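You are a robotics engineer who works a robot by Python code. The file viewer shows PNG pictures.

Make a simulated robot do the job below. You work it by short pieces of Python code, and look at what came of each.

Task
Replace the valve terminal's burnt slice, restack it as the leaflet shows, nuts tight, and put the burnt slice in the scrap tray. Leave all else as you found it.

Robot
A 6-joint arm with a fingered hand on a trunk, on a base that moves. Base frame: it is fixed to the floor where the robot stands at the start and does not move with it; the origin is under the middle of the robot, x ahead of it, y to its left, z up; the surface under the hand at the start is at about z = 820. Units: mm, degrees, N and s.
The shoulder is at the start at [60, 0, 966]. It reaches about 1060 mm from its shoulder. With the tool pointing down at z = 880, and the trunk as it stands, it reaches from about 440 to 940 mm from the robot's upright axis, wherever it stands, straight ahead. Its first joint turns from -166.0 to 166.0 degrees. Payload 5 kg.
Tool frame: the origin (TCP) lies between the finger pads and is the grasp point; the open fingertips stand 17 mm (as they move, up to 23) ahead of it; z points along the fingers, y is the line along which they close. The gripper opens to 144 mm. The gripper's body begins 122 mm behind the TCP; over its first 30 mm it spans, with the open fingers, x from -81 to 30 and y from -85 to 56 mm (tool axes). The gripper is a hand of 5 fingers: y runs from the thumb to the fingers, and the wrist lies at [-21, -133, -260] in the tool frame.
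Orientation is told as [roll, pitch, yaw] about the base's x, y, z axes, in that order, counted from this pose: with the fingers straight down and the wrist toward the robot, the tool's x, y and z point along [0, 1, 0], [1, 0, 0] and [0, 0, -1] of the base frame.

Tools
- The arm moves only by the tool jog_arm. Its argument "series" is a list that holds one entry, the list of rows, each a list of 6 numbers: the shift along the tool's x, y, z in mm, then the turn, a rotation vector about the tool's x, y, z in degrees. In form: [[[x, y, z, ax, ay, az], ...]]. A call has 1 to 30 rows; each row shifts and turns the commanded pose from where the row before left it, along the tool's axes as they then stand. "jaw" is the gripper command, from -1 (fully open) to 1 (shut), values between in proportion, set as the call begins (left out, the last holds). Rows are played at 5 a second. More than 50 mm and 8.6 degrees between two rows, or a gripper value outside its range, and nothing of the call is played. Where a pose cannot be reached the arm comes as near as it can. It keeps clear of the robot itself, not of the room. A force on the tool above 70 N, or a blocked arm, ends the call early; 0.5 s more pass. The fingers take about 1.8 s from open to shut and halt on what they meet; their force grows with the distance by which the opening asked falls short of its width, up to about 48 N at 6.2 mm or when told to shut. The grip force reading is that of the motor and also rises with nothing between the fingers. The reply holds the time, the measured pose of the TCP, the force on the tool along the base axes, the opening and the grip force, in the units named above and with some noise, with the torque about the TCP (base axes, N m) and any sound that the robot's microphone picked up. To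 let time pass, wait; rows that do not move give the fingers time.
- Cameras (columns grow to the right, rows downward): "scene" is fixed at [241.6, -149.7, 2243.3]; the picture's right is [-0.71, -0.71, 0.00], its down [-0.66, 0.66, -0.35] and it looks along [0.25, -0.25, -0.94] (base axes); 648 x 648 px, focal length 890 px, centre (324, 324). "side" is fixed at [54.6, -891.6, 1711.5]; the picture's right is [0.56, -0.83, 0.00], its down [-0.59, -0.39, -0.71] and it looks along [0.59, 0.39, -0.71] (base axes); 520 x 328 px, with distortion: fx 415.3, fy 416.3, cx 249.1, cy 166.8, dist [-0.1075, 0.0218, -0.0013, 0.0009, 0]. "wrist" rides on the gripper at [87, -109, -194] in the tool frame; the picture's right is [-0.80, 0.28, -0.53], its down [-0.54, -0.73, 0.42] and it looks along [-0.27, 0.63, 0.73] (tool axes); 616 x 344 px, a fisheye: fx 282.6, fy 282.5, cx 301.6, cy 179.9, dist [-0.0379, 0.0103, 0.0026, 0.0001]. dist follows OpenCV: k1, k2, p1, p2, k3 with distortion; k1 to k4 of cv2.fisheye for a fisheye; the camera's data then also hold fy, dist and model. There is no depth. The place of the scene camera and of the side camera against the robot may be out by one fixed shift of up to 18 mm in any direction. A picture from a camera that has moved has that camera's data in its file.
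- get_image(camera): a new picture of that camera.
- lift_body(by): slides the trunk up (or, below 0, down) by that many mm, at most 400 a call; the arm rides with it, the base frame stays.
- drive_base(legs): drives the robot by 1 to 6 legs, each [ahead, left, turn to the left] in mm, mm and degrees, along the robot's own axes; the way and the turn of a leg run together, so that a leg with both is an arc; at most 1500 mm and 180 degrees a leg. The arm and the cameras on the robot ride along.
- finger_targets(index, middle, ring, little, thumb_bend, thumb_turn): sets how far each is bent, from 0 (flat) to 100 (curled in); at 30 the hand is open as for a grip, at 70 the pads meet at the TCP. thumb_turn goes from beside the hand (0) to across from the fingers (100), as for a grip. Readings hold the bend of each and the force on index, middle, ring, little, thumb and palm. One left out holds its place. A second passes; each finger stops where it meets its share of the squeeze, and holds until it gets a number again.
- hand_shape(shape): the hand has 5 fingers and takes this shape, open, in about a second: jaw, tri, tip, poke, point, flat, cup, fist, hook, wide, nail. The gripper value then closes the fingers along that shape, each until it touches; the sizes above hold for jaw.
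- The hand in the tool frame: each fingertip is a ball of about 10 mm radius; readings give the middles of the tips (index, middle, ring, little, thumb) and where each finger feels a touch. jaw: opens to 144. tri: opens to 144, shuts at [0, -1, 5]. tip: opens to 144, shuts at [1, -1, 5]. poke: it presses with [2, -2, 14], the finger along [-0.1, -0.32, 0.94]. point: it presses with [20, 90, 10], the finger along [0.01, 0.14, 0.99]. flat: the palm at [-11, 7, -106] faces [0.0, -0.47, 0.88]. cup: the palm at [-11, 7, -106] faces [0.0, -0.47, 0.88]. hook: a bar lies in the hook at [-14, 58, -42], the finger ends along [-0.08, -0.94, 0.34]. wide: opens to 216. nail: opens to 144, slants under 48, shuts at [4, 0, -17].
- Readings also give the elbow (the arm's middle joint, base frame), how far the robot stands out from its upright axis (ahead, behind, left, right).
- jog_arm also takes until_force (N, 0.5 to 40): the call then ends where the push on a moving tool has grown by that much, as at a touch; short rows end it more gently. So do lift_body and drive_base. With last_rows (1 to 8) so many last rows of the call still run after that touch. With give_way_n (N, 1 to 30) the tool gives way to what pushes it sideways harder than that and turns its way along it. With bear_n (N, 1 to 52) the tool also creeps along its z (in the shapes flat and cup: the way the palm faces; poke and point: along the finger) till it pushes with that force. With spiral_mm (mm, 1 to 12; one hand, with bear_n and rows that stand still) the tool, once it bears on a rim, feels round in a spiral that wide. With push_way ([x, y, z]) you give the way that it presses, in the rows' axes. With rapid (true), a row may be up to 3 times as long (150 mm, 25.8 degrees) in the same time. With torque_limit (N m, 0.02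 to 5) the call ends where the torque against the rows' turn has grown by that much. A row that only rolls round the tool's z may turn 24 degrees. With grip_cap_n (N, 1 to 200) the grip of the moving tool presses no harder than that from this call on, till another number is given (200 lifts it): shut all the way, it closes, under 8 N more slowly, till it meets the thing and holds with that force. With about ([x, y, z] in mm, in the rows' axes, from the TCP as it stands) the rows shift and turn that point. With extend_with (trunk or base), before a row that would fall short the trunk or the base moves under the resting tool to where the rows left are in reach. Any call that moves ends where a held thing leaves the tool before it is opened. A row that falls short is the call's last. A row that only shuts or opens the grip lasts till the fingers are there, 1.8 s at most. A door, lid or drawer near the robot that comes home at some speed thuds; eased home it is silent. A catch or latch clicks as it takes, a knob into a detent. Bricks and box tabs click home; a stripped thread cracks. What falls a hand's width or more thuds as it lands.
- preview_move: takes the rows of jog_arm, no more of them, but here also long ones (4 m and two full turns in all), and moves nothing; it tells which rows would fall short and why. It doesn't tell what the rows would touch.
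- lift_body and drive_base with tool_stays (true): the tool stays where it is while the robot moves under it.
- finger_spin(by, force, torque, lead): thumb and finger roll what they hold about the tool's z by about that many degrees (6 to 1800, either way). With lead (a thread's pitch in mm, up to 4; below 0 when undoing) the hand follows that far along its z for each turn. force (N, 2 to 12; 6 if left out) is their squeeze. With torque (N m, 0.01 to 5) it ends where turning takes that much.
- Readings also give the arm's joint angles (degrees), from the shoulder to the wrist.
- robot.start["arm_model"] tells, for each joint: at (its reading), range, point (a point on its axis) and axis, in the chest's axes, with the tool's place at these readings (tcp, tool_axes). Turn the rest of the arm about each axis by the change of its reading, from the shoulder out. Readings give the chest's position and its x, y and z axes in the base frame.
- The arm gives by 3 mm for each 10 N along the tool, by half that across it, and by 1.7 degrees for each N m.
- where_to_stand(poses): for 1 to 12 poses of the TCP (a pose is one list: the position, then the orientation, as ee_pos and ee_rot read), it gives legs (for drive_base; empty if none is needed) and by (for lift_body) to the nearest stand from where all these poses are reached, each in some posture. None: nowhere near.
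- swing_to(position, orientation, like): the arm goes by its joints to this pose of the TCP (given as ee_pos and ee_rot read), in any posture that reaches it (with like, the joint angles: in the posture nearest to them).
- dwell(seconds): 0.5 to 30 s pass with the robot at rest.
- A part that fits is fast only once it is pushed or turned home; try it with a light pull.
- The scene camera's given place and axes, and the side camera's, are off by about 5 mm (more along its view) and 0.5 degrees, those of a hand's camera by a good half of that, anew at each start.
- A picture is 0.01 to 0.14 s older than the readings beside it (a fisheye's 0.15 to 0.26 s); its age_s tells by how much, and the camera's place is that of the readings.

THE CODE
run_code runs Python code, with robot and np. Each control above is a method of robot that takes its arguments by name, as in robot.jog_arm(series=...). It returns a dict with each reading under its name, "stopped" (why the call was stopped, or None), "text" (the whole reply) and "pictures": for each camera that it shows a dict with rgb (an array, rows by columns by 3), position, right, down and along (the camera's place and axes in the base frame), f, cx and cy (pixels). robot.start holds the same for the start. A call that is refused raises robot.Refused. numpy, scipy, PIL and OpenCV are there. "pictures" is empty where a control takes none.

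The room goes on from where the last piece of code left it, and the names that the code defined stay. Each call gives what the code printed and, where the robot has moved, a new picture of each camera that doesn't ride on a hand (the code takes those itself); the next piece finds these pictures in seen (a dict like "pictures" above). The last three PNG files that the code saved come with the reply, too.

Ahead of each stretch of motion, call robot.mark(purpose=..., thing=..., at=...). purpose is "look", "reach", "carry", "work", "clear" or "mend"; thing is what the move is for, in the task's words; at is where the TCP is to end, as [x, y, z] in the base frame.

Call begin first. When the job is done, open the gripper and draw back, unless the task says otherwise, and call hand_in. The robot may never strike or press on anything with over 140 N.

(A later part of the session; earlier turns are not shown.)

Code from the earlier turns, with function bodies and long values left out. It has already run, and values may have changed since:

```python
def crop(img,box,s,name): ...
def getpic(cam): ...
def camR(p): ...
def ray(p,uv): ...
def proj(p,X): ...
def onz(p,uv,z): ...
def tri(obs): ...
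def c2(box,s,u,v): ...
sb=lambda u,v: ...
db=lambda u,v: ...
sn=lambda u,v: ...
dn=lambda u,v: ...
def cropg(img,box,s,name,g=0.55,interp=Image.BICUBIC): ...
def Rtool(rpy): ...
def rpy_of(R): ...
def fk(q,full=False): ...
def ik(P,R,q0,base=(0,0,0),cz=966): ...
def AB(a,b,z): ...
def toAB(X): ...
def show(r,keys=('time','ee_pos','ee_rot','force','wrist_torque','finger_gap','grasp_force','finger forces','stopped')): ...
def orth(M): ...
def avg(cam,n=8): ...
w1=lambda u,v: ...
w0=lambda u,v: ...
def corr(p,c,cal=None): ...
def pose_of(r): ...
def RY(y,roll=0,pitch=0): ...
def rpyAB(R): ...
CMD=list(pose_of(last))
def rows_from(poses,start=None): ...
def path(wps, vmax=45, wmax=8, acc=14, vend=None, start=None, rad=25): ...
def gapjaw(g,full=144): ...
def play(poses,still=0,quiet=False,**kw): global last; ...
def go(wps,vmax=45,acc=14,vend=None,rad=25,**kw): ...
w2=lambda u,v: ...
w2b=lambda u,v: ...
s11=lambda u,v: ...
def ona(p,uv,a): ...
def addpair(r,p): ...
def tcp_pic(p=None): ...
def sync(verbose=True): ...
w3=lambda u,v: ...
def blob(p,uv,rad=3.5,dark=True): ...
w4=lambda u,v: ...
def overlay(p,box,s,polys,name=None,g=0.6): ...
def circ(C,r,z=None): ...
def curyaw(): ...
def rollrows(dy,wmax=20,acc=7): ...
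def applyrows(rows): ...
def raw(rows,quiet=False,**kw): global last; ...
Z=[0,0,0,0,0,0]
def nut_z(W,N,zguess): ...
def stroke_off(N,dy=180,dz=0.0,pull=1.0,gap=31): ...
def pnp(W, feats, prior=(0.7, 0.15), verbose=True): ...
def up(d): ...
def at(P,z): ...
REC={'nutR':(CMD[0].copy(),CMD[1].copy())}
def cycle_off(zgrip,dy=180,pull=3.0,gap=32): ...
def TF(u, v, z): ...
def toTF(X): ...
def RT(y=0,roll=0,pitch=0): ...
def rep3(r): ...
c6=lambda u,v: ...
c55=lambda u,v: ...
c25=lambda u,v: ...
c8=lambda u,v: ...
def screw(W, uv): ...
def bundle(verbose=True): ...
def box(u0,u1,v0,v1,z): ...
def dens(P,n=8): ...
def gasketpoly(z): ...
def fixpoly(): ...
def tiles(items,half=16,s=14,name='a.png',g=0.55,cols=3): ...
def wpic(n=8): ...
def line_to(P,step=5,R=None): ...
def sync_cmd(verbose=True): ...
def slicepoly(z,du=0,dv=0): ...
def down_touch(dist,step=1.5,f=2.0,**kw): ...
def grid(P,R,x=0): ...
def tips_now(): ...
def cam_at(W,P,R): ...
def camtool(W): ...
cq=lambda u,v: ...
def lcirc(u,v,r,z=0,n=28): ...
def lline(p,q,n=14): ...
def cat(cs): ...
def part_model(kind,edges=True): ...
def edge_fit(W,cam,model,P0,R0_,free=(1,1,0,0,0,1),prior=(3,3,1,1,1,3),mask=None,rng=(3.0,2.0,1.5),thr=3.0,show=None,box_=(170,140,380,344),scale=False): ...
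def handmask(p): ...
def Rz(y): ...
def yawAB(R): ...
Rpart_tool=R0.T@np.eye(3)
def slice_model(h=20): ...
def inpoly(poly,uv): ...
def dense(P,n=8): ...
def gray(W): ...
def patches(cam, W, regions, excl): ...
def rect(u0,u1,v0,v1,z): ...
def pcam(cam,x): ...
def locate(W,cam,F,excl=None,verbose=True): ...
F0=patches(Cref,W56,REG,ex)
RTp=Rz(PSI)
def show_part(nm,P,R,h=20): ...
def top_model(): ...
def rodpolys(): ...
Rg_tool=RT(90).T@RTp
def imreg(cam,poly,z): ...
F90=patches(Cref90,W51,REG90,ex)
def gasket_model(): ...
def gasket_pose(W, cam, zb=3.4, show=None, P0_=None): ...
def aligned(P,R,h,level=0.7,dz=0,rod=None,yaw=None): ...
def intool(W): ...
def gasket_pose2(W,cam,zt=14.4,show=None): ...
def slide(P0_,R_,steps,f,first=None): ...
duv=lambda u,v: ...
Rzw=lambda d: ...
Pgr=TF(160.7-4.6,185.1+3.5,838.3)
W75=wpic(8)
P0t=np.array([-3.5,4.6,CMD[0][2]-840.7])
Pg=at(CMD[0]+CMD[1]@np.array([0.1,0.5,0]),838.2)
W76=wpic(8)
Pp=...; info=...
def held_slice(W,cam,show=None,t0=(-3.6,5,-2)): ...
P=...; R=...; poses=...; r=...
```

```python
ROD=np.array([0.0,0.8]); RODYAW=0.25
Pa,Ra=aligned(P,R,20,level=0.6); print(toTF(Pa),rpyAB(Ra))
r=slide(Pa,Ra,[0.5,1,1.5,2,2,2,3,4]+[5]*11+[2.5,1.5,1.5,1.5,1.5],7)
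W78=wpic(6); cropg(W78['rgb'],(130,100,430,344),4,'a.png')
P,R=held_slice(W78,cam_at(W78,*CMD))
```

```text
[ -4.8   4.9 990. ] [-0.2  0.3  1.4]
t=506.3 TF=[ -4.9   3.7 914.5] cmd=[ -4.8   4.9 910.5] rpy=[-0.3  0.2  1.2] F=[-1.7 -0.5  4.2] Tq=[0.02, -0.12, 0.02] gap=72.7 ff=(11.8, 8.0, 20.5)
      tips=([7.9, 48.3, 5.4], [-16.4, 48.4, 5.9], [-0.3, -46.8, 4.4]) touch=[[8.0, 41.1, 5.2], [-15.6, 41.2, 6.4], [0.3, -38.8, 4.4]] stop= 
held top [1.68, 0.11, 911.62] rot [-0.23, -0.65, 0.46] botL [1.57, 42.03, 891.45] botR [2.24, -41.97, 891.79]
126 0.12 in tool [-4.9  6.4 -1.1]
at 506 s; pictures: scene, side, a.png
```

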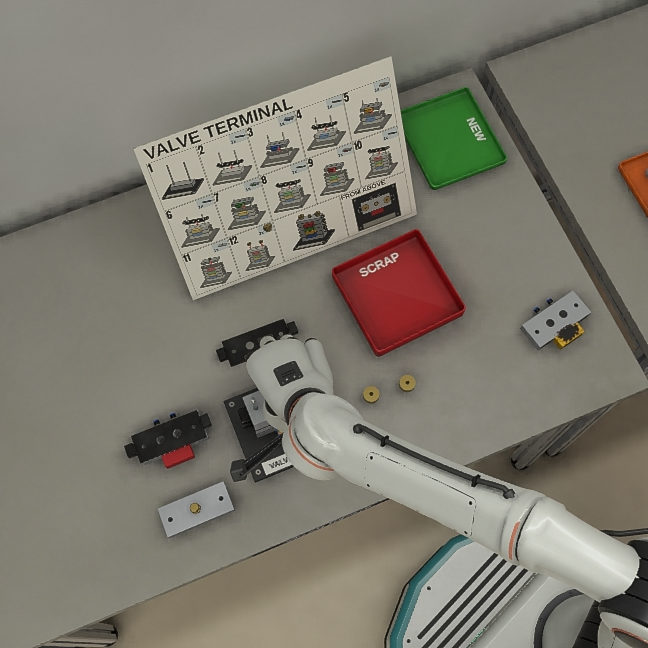

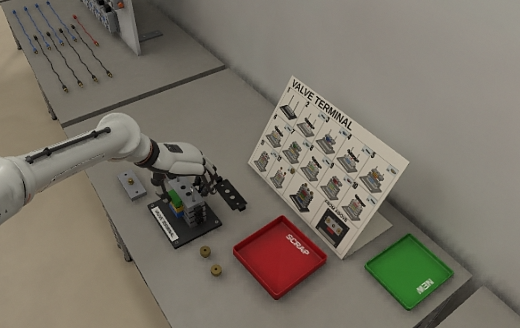

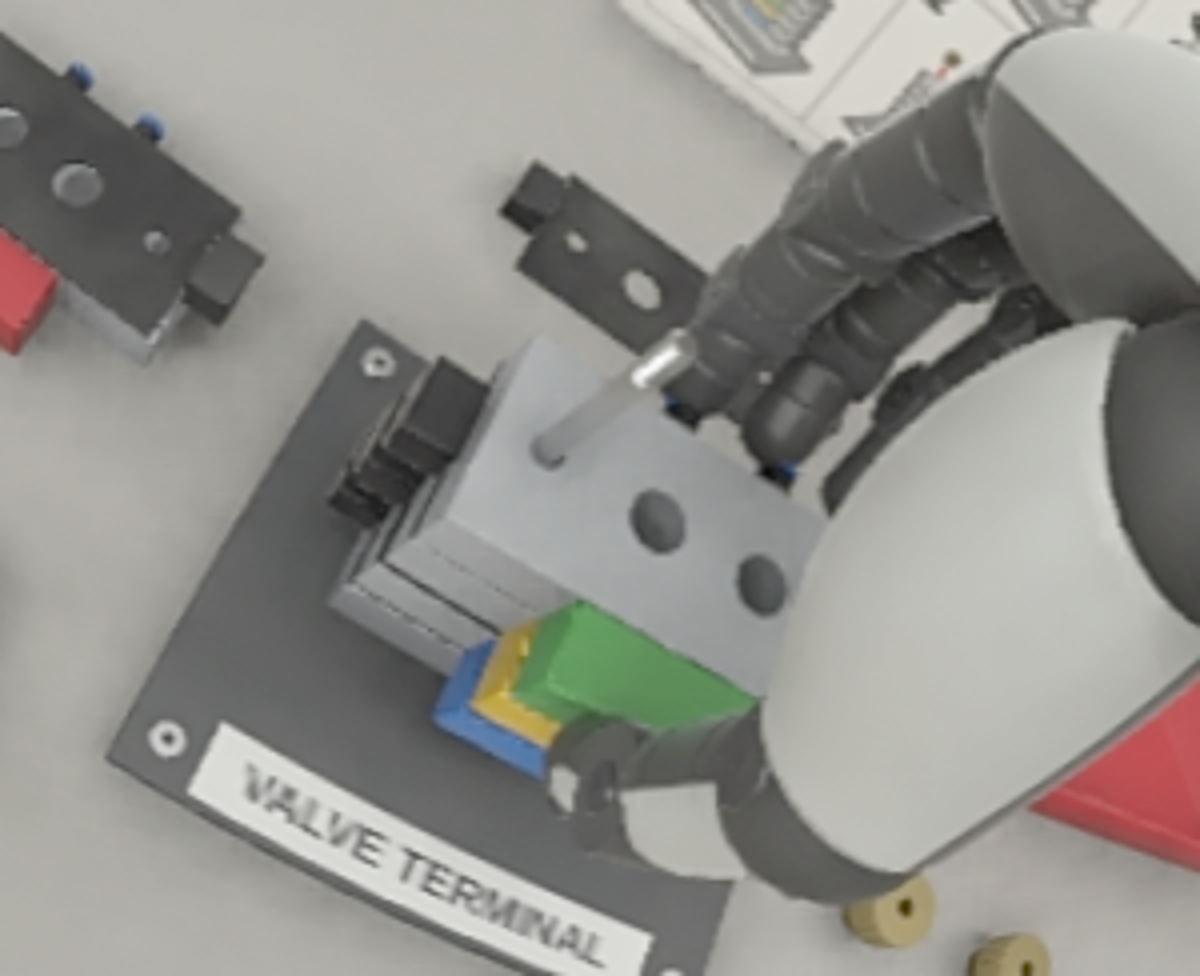

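```python
sync_cmd()
robot.mark(purpose='clear',thing='green slice',at=at(CMD[0],997).tolist())
r=raw([[0,0,-2.5,0,0,0]],jaw=gapjaw(108),quiet=True); r=raw([Z],quiet=True) if r['finger_gap']<90 else r; rep3(r)
Pg4,Rg4=REC['g4']
poses=path([(at(CMD[0],997),RT(0)),(TF(26,165,997),RT(80)),(at(Pg4,930),Rg4),(at(Pg4,884),Rg4)],vmax=45,acc=10,vend=5,rad=14)
print(len(poses),[(np.round(toTF(p)).tolist(),float(rpyAB(r)[2].round())) for p,r in poses[-8:]])
robot.mark(purpose='reach',thing='gasket',at=Pg4.tolist())
r=play(poses,quiet=True); rep3(r)
r=robot.hand_shape(shape='tip'); last=r; rep3(r)
W79=wpic(8)
Pp,Rp,info=edge_fit(W79,camtool(W79),gasket_model(),np.array([0,-1.5,CMD[0][2]-842.2]),Rg_tool,free=(1,1,0,0,0,1),mask=handmask,show='a.png',rng=(4,3,2,1.5))
print(np.round(Pp,2),info)
```

```text
cmd offset [-0.66, -0.41, -0.23] sd [0.45, 0.35, 0.47]
t=507.8 TF=[ -3.7   4.2 912.2] cmd=[ -5.4   4.5 912.8] rpy=[-0.3  0.5  1.3] F=[0.3 0.2 0.2] Tq=[-0.0, 0.03, -0.01] gap=108.9 ff=(0.1, 0.0, 0.0)
      tips=([9.0, 64.2, 6.0], [-16.1, 63.9, 6.1], [0.5, -65.8, 4.0]) touch=[] stop= 
19 [([20.0, 133.0, 997.0], 64.0), ([23.0, 148.0, 997.0], 72.0), ([26.0, 163.0, 995.0], 80.0), ([29.0, 177.0, 960.0], 86.0), ([31.0, 185.0, 927.0], 90.0), ([31.0, 186.0, 903.0], 90.0), ([31.0, 186.0, 889.0], 90.0), ([31.0, 186.0, 884.0], 90.0)]
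t=512.1 TF=[ 32.8 186.2 883.8] cmd=[ 31.  185.7 884. ] rpy=[ 0.   0.3 90.5] F=[-0.3 -0.5  1.3] Tq=[-0.01, -0.02, 0.0] gap=109.0 ff=(0.0, 0.0, 0.0)
      tips=([9.0, 64.2, 6.0], [-16.1, 63.9, 6.1], [0.5, -65.8, 4.0]) touch=[] stop= 
t=513.0 TF=[ 32.8 185.7 884.1] cmd=[ 31.  185.7 884. ] rpy=[-0.1  0.3 90.5] F=[ 0.6 -0.7  0.6] Tq=[-0.04, -0.01, -0.02] gap=137.1 ff=(0.0, 0.0, 0.0)
      tips=([0.3, 81.0, 4.4], [-12.6, -4.9, -60.3], [-0.2, -81.7, 3.0]) touch=[] stop= 
[ 2.5 -1.2 41.8] {'n': 134, 'mad': 0.2, 'bias': [0.23, 0.34, 0.5, 0.2, 0.24, -0.17], 'd': [-2.54, 0.25, -0.25]}
at 516 s; pictures: scene, side, a.png
```

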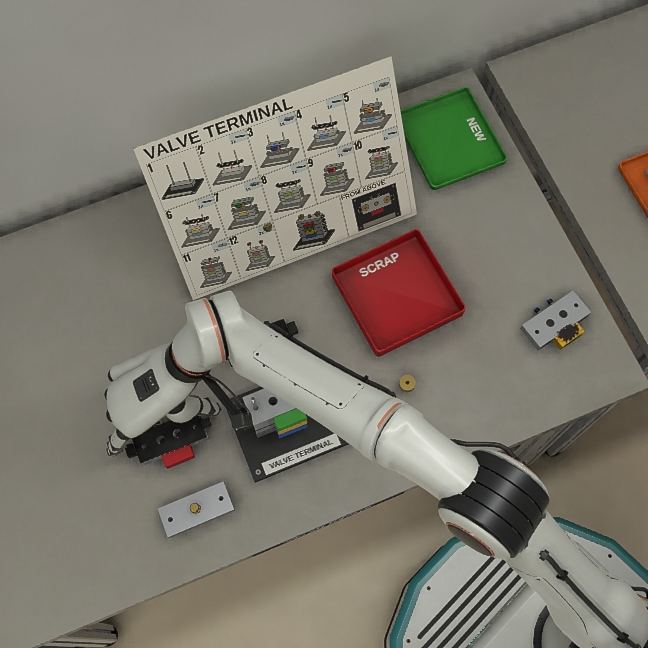

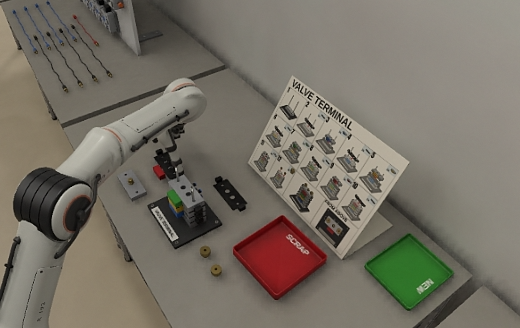

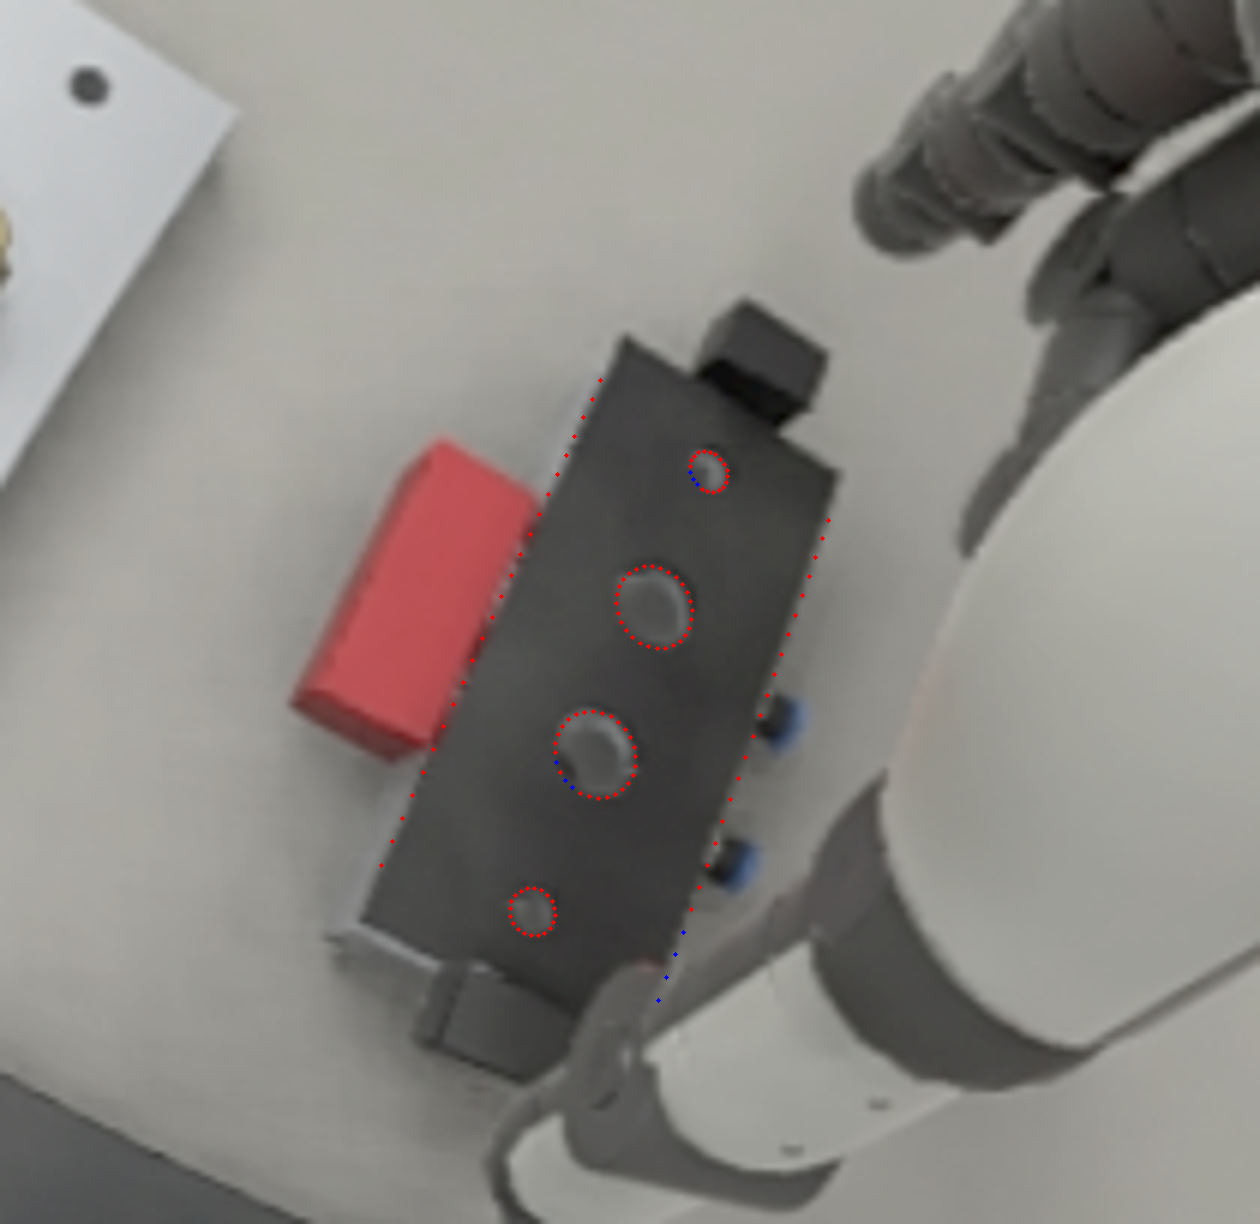

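```python
robot.mark(purpose='reach',thing='gasket',at=Pg4.tolist())
P0_=CMD[0]+CMD[1]@np.array([-0.3,-0.5,0]); R_=RT(89.8)
poses=[(P0_-[0,0,d],R_) for d in np.cumsum([4,5,5,5,4,2.5,1.6,0.9])]
r=raw(rows_from(poses)+[Z],until_force=4,quiet=True,jaw=-1); rep3(r)
if r['stopped']: CMD[:]=[at(P0_,r['ee_pos'][2]),R_]; sync_cmd()
W80=wpic(6); print(intool(W80))
if not r['stopped']:
    r=raw([Z],jaw=1,grip_cap_n=9,quiet=True); rep3(r)
W81=wpic(6); print(intool(W81)); cropg(W81['rgb'],(170,140,380,344),5.5,'a.png')
```

```text
t=518.6 TF=[ 31.9 184.4 855.7] cmd=[ 31.3 185.2 856. ] rpy=[ 0.   0.1 90.2] F=[-0.  -0.7  0.1] Tq=[0.01, 0.01, 0.02] gap=137.2 ff=(0.0, 0.0, 0.0)
      tips=([0.3, 81.0, 4.4], [-12.2, -5.4, -66.6], [0.0, -83.4, 3.2]) touch=[] stop= 
(array([ 2.4, -0.6]), -0.06)
t=522.2 TF=[ 32.2 185.1 856.8] cmd=[ 31.3 185.2 856. ] rpy=[ 0.   0.2 90.2] F=[0.1 0.  1. ] Tq=[-0.11, -0.01, 0.03] gap=132.9 ff=(9.8, 0.0, 9.5)
      tips=([-0.6, 76.0, 5.3], [-11.6, -6.2, -76.3], [-0.4, -79.4, 3.9]) touch=[[0.7, 67.5, 4.8], [0.1, -72.9, 6.8]] stop= 
(array([ 2.8, -1.5]), -0.28)
at 522 s; pictures: scene, side, a.png
```

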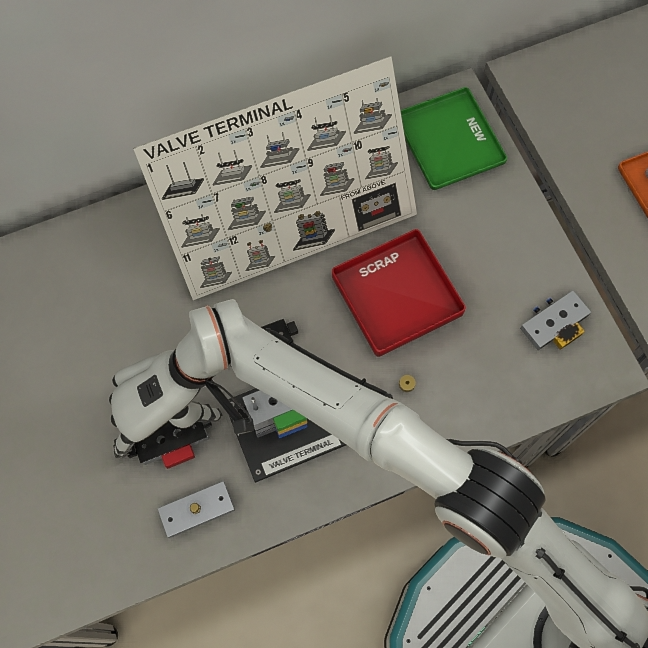

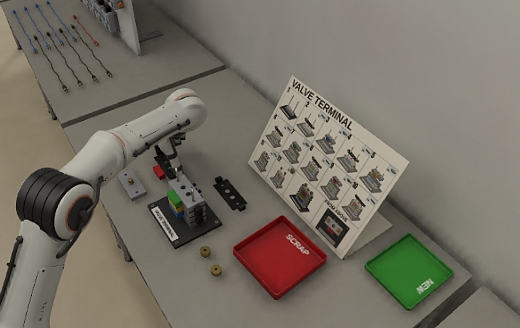

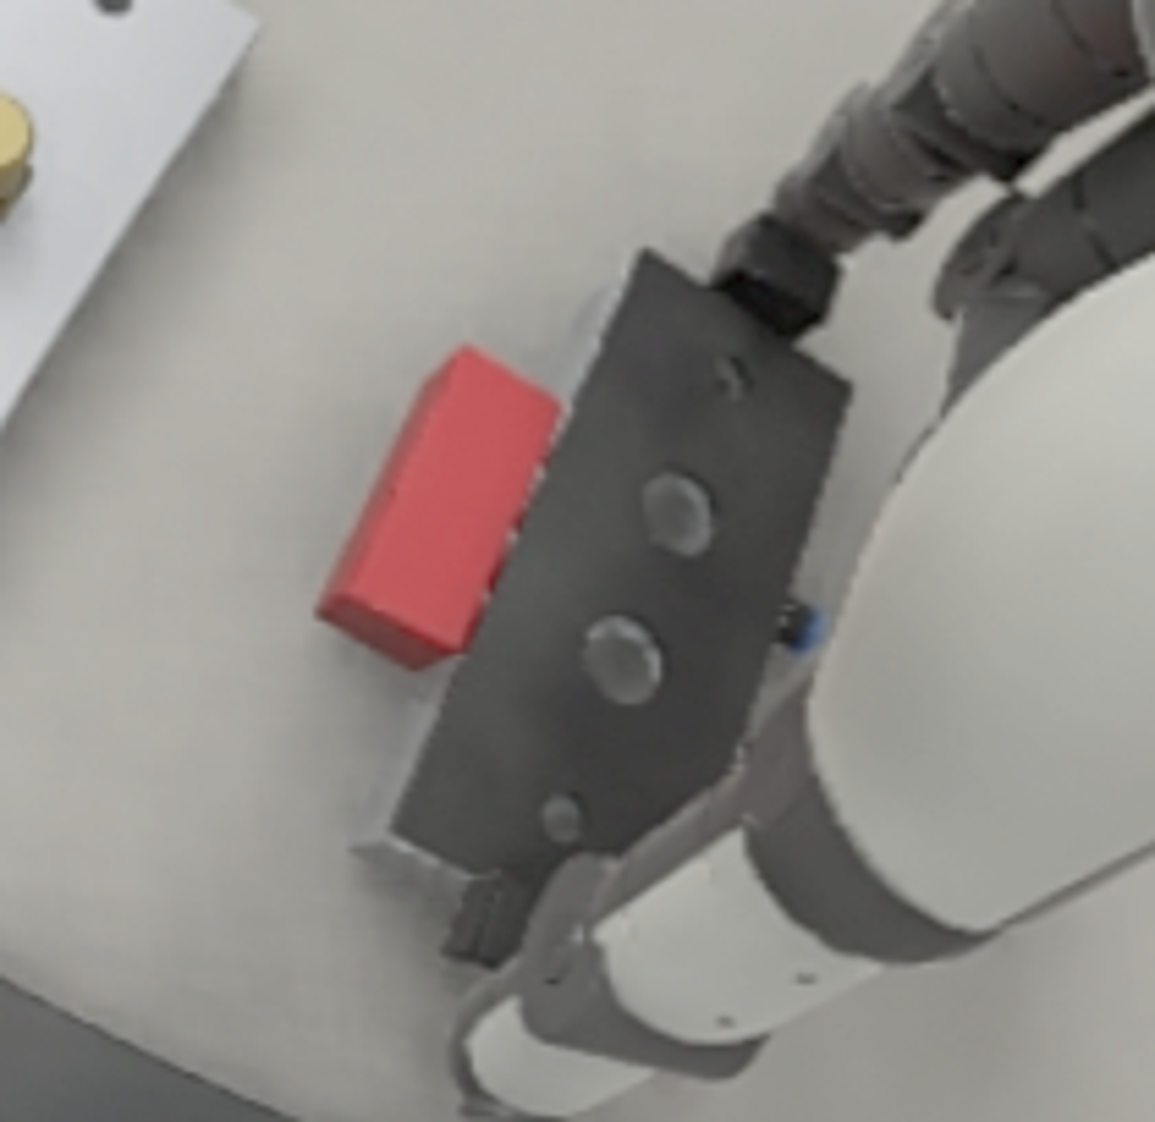

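```python
Ph=TF(2.4,1.2,986)
robot.mark(purpose='carry',thing='gasket',at=at(Ph,932).tolist())
poses=path([(CMD[0]+[0,0,60],CMD[1]),(TF(27,160,999),RT(90)),(at(Ph,998),RT(90.3)),(Ph,RT(90.3))],vmax=42,acc=9,vend=2.5,rad=25)
print(len(poses),[np.round(toTF(p)).tolist() for p,_ in poses[-10:]])
r=play(poses,still=4,quiet=True); rep3(r)
def look_gasket(n=10,show='a.png'):
    w=wpic(n); c=locate(w,cam_at(w,*CMD),F90)
    P1,R1,_=gasket_pose(w,c); show_part('6dof',P1,R1,1.5)
    P2,R2,_=gasket_pose2(w,c); show_part('3dof',P2,R2,1.5); print(intool(w))
    overlay(dict(c,rgb=w['rgb']),(245,190,335,310),9,rodpolys()[::3],show); return w,c,P1,R1,P2,R2
W82,C82,P1,R1,P2,R2=look_gasket()
```

```text
13 [[30.0, 179.0, 935.0], [28.0, 169.0, 970.0], [26.0, 151.0, 996.0], [20.0, 116.0, 999.0], [14.0, 79.0, 998.0], [9.0, 45.0, 998.0], [5.0, 20.0, 998.0], [3.0, 3.0, 997.0], [2.0, 1.0, 988.0], [2.0, 1.0, 986.0]]
t=525.8 TF=[  1.4   0.1 986.7] cmd=[  2.4   1.2 986. ] rpy=[ 0.2 -0.1 90.6] F=[ 0.   0.1 -0.3] Tq=[0.0, 0.0, 0.02] gap=131.5 ff=(9.8, 0.1, 9.5)
      tips=([-0.6, 76.0, 5.3], [-11.9, -3.3, -84.3], [-1.0, -81.2, 4.0]) touch=[[0.0, 68.1, 4.5], [-1.0, -72.4, 5.8]] stop= 
locate n 117 med 0.14 dP [-0.17, -0.64] 1.67 dR [0.24, 0.11, -0.08] sd [0.05, 0.04, 0.08, 0.01, 0.01, 0.01]
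6dof top [0.91, 0.43, 971.36] rot [0.19, 0.97, 0.2] botL [0.74, 42.44, 970.0] botR [1.03, -41.56, 969.73]
3dof top [0.08, -0.63, 973.27] rot [0.24, 0.11, 0.22] botL [-0.09, 41.37, 971.95] botR [0.24, -42.63, 971.59]
(array([ 2.3, -1.4]), 0.01)
at 526 s; pictures: scene, side, a.png
```

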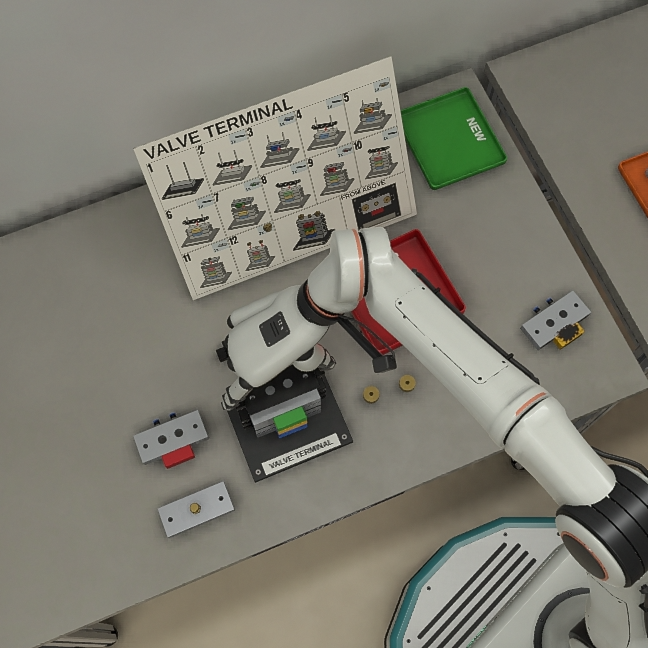

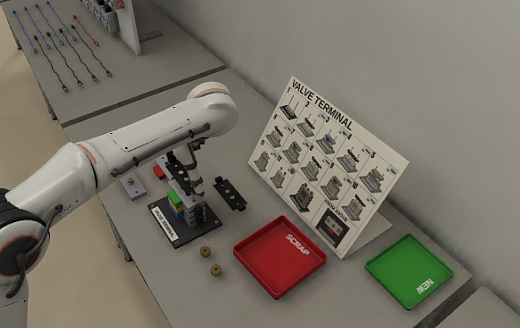

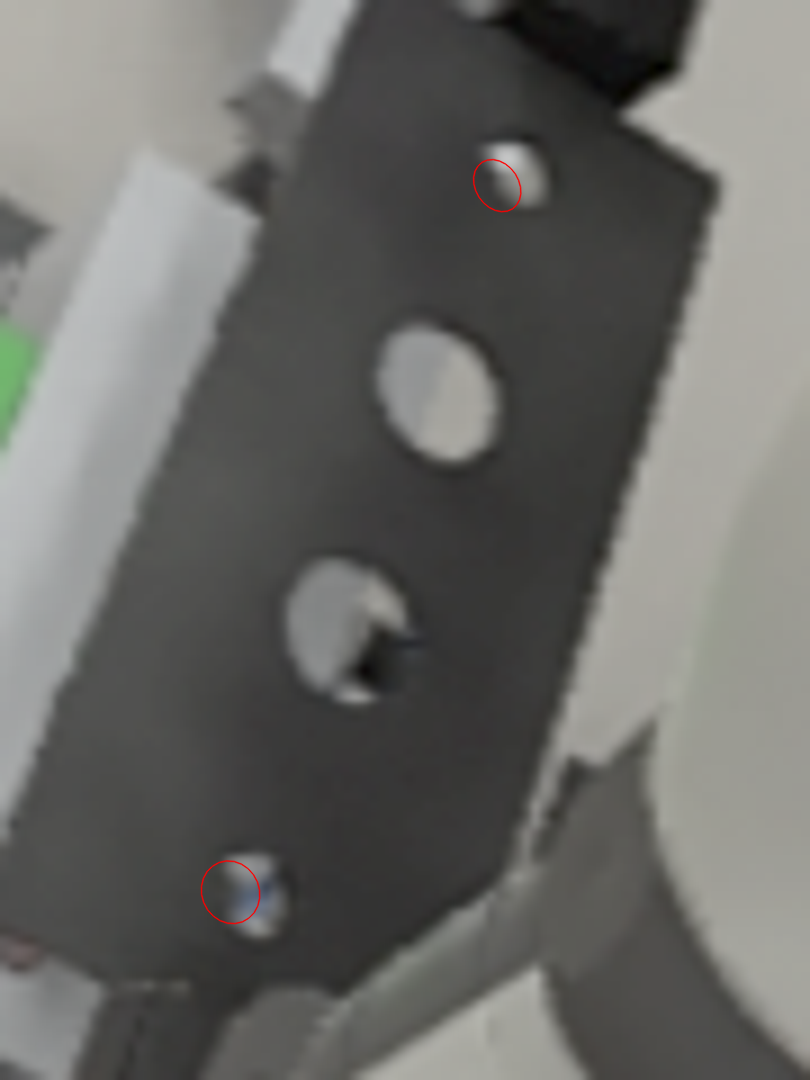

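```python
r=slide(CMD[0]+duv(-0.6,0),CMD[1],[0.7,1,1,1.2,1.5,1.5,2,2.5,3.5]+[5]*6+[4,2.5,1.5,1.2,1.2,1.2],3)
W83=wpic(6); cropg(W83['rgb'],(170,140,380,344),5.5,'a.png'); print(intool(W83))
```

```text
cmd offset [-0.17, -0.49, -0.4] sd [0.45, 0.4, 0.4]
t=530.4 TF=[  2.8   0.6 933.4] cmd=[  1.6   0.7 933. ] rpy=[ 0.2  0.  90.6] F=[-1.   0.4  1. ] Tq=[-0.02, 0.02, -0.05] gap=131.4 ff=(9.7, 0.1, 9.4)
      tips=([-0.6, 76.0, 5.3], [-11.9, -3.3, -84.3], [0.0, -80.2, 4.4]) touch=[[0.7, 69.3, 5.1], [0.4, -70.6, 4.9]] stop=stopped in row 21: the force on the tool changed by as much as was ask 
(array([ 2.4, -1.4]), 0.17)
at 530 s; pictures: scene, side, a.png
```

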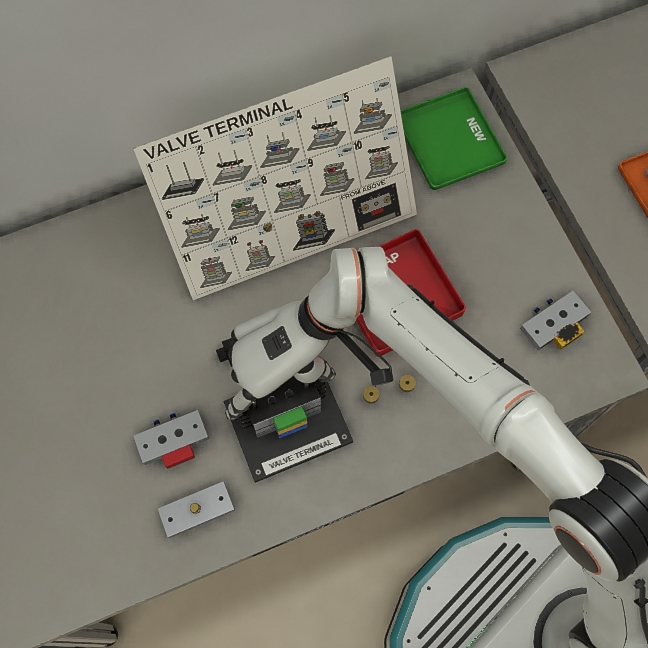

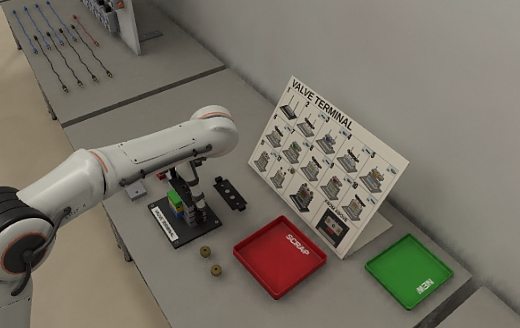

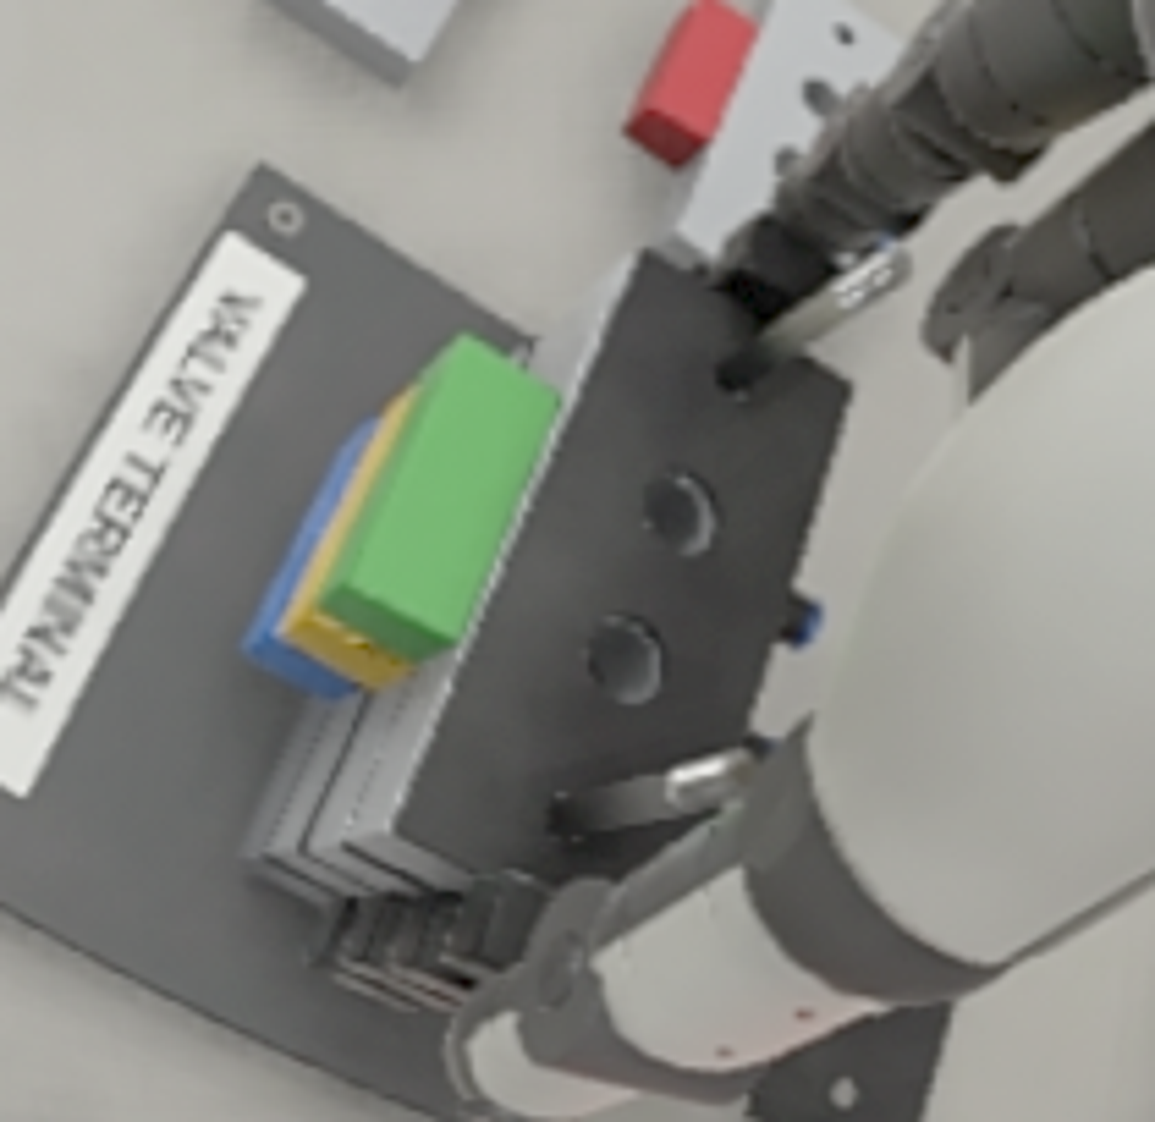

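```python
robot.mark(purpose='clear',thing='gasket',at=at(CMD[0],997).tolist())
r=raw([Z],jaw=-1,quiet=True); rep3(r)
Prd=TF(30.2-4.6,183.5+3.5,838.2)
poses=path([(at(CMD[0],997),RT(90)),(TF(22,160,997),RT(12)),(at(Prd,930),RT(0)),(at(Prd,876),RT(0))],vmax=45,acc=7,vend=5,rad=14)
print(len(poses),[(np.round(toTF(p)).tolist(),float(rpyAB(r)[2].round())) for p,r in poses[-9:]])
robot.mark(purpose='reach',thing='red slice',at=Prd.tolist())
r=play(poses,quiet=True); rep3(r)
r=robot.hand_shape(shape='jaw'); last=r; rep3(r)
W84=wpic(8)
P0t=np.array([-3.5,4.6,CMD[0][2]-840.7])
Pp,Rp,info=edge_fit(W84,camtool(W84),part_model('slice'),P0t,Rpart_tool,free=(1,1,0,0,0,1),mask=handmask,rng=(4,3,2,1.5),show='a.png')
print(np.round(Pp,2),info)
```

```text
t=535.5 TF=[  1.3  -0.  932.1] cmd=[  1.6   0.7 933. ] rpy=[ 0.2 -0.1 90.6] F=[ 0.  -0.   0.1] Tq=[-0.0, 0.01, 0.02] gap=135.8 ff=(0.0, 0.0, 0.1)
      tips=([-0.4, 80.3, 3.2], [-12.2, -5.9, -67.2], [-0.5, -82.8, 3.0]) touch=[] stop= 
20 [([18.0, 126.0, 997.0], 29.0), ([20.0, 142.0, 997.0], 21.0), ([22.0, 158.0, 996.0], 14.0), ([24.0, 172.0, 966.0], 7.0), ([25.0, 184.0, 936.0], 2.0), ([26.0, 187.0, 911.0], 0.0), ([26.0, 187.0, 893.0], 0.0), ([26.0, 187.0, 881.0], 0.0), ([26.0, 187.0, 876.0], 0.0)]
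t=540.2 TF=[ 25.1 187.  874.5] cmd=[ 25.6 187.  876. ] rpy=[0.1 0.  0.5] F=[ 1.2 -0.2  0.7] Tq=[0.01, -0.01, 0.02] gap=135.9 ff=(0.0, 0.1, 0.0)
      tips=([-0.4, 80.3, 3.2], [-12.2, -5.9, -67.2], [-0.5, -82.8, 3.0]) touch=[] stop= 
t=541.3 TF=[ 25.5 187.1 874.6] cmd=[ 25.6 187.  876. ] rpy=[0.1 0.  0.6] F=[ 1.1 -0.2  0.5] Tq=[0.01, 0.0, 0.02] gap=133.0 ff=(0.1, 0.0, 0.0)
      tips=([8.7, 80.5, 3.4], [-16.3, 78.9, 6.4], [-0.5, -82.8, 3.0]) touch=[] stop= 
[-3.8  5.8 35.3] {'n': 129, 'mad': 0.09, 'bias': [0.11, -0.0, 0.2, 0.13, 0.15, -0.11, -0.27, 0.0], 'd': [1.18, -0.25, 0.12]}
at 544 s; pictures: scene, side, a.png
```

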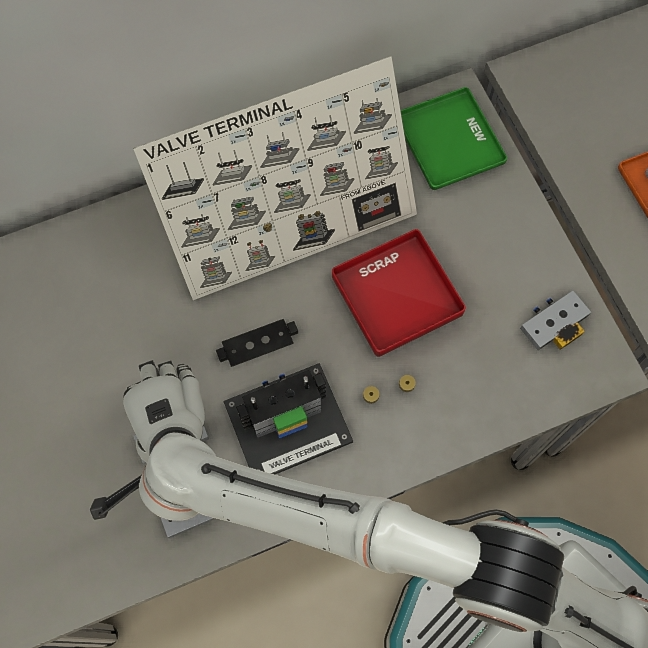

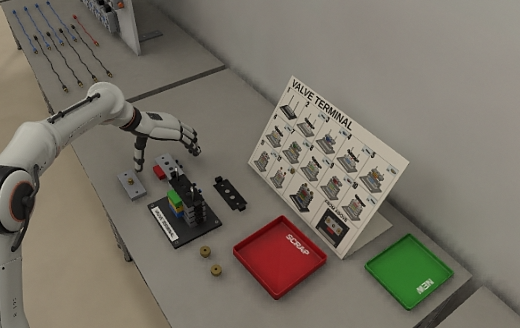

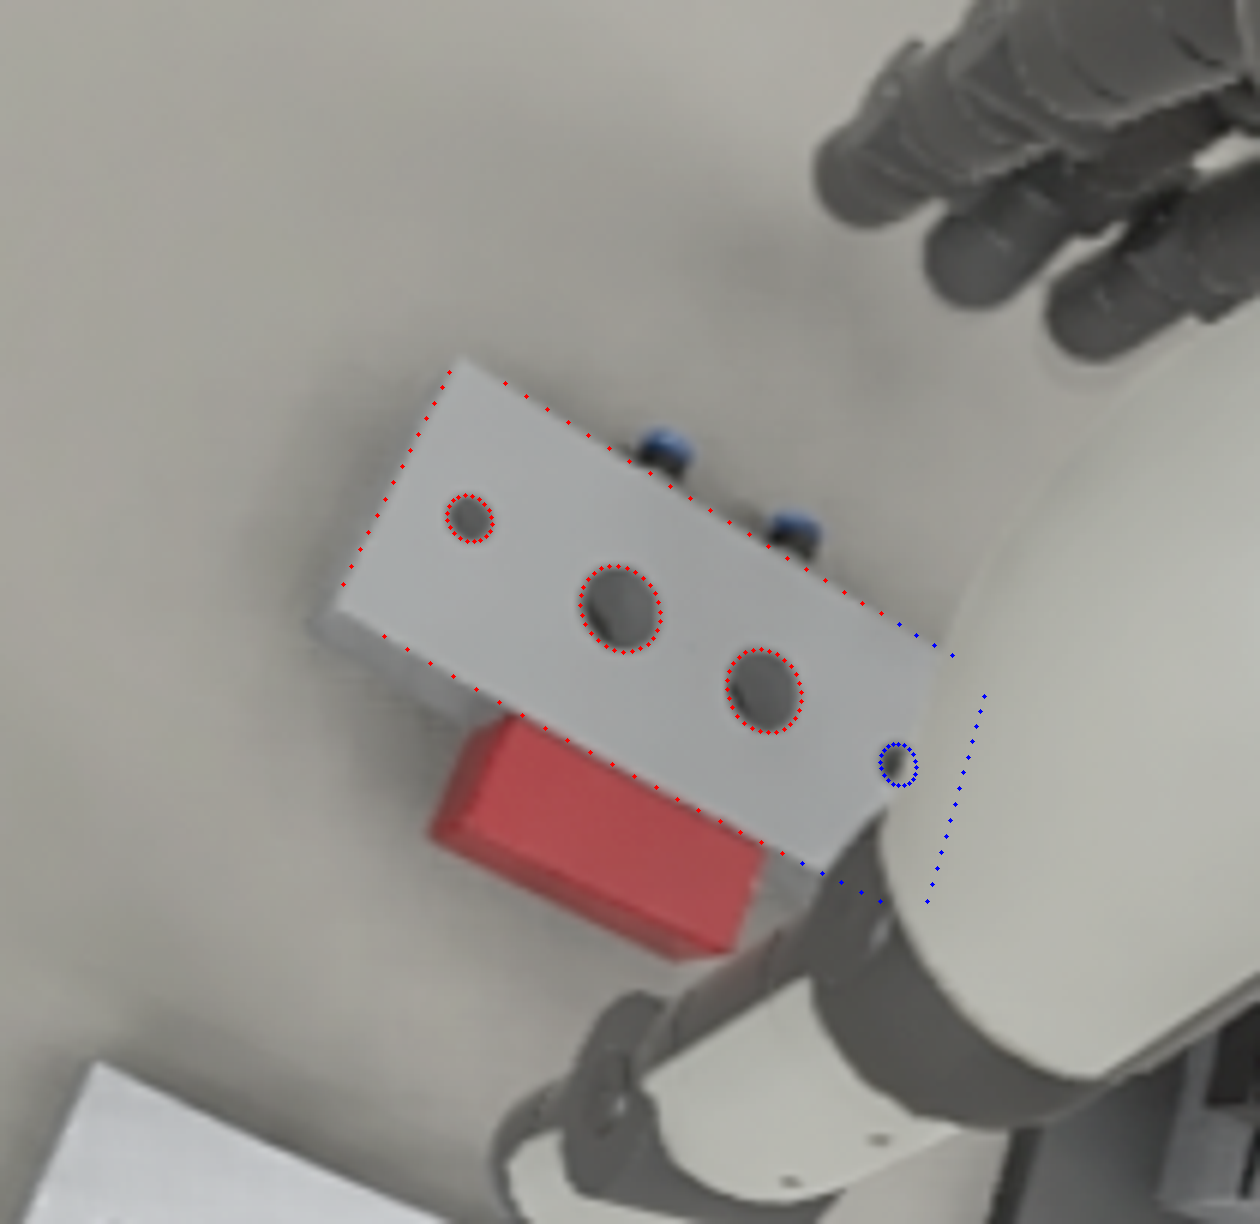

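```python
Pg=at(CMD[0]+CMD[1]@np.array([0.1,0.2,0]),838.6)
robot.mark(purpose='reach',thing='red slice',at=Pg.tolist())
r=play(path([(Pg,RT(0.1))],vmax=8,acc=3,vend=1.5),quiet=True,jaw=gapjaw(108)); rep3(r)
r=raw([Z],jaw=1,grip_cap_n=22,quiet=True); rep3(r)
if r['finger forces'][4]<15: r=raw([Z,Z],quiet=True); rep3(r)
W85=wpic(6)
Pp,Rp,info=edge_fit(W85,camtool(W85),part_model('slice'),np.array([-3.6,5,-2.4]),Rpart_tool,free=(1,1,0,0,0,1),mask=handmask)
print(np.round(Pp,2),info)
if r['finger forces'][4]>15 and 68<r['finger_gap']<78 and min(r['finger forces'][:2])>3:
    Ph=TF(-5,4.4,990)
    robot.mark(purpose='carry',thing='red slice',at=at(Ph,936).tolist())
    poses=path([(CMD[0]+[0,0,60],CMD[1]),(TF(20,150,1003),RT(0.3)),(at(Ph,1002),RT(0.7)),(Ph,RT(0.7))],vmax=45,acc=11,vend=3,rad=30)
    print(len(poses),[np.round(toTF(p)).tolist() for p,_ in poses[-9:]])
    r=play(poses,still=3,quiet=True); rep3(r)
    W86=wpic(10); C86=locate(W86,cam_at(W86,*CMD),F0); P,R=held_slice(W86,C86,'a.png')
```

```text
t=546.2 TF=[ 25.8 188.5 840.2] cmd=[ 25.8 187.1 838.6] rpy=[0.1 0.  0.5] F=[-1.   0.3 -0.2] Tq=[-0.01, 0.01, 0.01] gap=108.7 ff=(0.1, 0.0, 0.0)
      tips=([9.4, 63.8, 5.7], [-16.7, 64.1, 6.1], [0.3, -64.9, 4.3]) touch=[] stop= 
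t=548.8 TF=[ 25.5 187.8 840.3] cmd=[ 25.8 187.1 838.6] rpy=[0.1 0.  0.5] F=[-0.1  0.1  0. ] Tq=[-0.01, -0.02, -0.02] gap=71.7 ff=(12.1, 7.4, 19.8)
      tips=([7.6, 45.9, 4.6], [-15.9, 46.0, 6.0], [-0.5, -49.2, 4.2]) touch=[[8.6, 39.5, 5.7], [-17.1, 38.1, 5.3], [-0.5, -41.4, 4.7]] stop= 
[-4.3  2.  -2.4] {'n': 107, 'mad': 0.1, 'bias': [0.15, 0.0, 0.11, -0.05, 0.25, -0.18, -0.43, 0.0], 'd': [-2.95, -0.71, 0.29]}
12 [[24.0, 174.0, 935.0], [22.0, 161.0, 973.0], [18.0, 139.0, 999.0], [12.0, 102.0, 1003.0], [5.0, 62.0, 1002.0], [-1.0, 30.0, 1002.0], [-4.0, 8.0, 1002.0], [-5.0, 4.0, 993.0], [-5.0, 4.0, 990.0]]
t=551.9 TF=[ -6.4   4.6 990.4] cmd=[ -5.    4.4 990. ] rpy=[-0.1  0.   1. ] F=[ 0.2  0.2 -1.6] Tq=[-0.01, -0.01, 0.0] gap=71.4 ff=(12.1, 7.4, 19.8)
      tips=([7.6, 45.9, 4.6], [-15.9, 46.0, 6.0], [-0.5, -49.2, 4.2]) touch=[[8.3, 38.2, 4.9], [-17.1, 38.9, 7.4], [0.5, -40.6, 3.7]] stop= 
locate n 79 med 0.06 dP [-0.82, 1.55] -0.04 dR [-0.15, 0.02, 0.07] sd [0.05, 0.06, 0.11, 0.02, 0.02, 0.01]
held top [-2.15, 0.58, 989.49] rot [0.34, -0.65, 0.8] botL [-2.51, 42.7, 969.74] botR [-1.34, -41.29, 969.24]
133 0.08 in tool [-3.9  2.8  0.5]
at 552 s; pictures: scene, side, a.png
```

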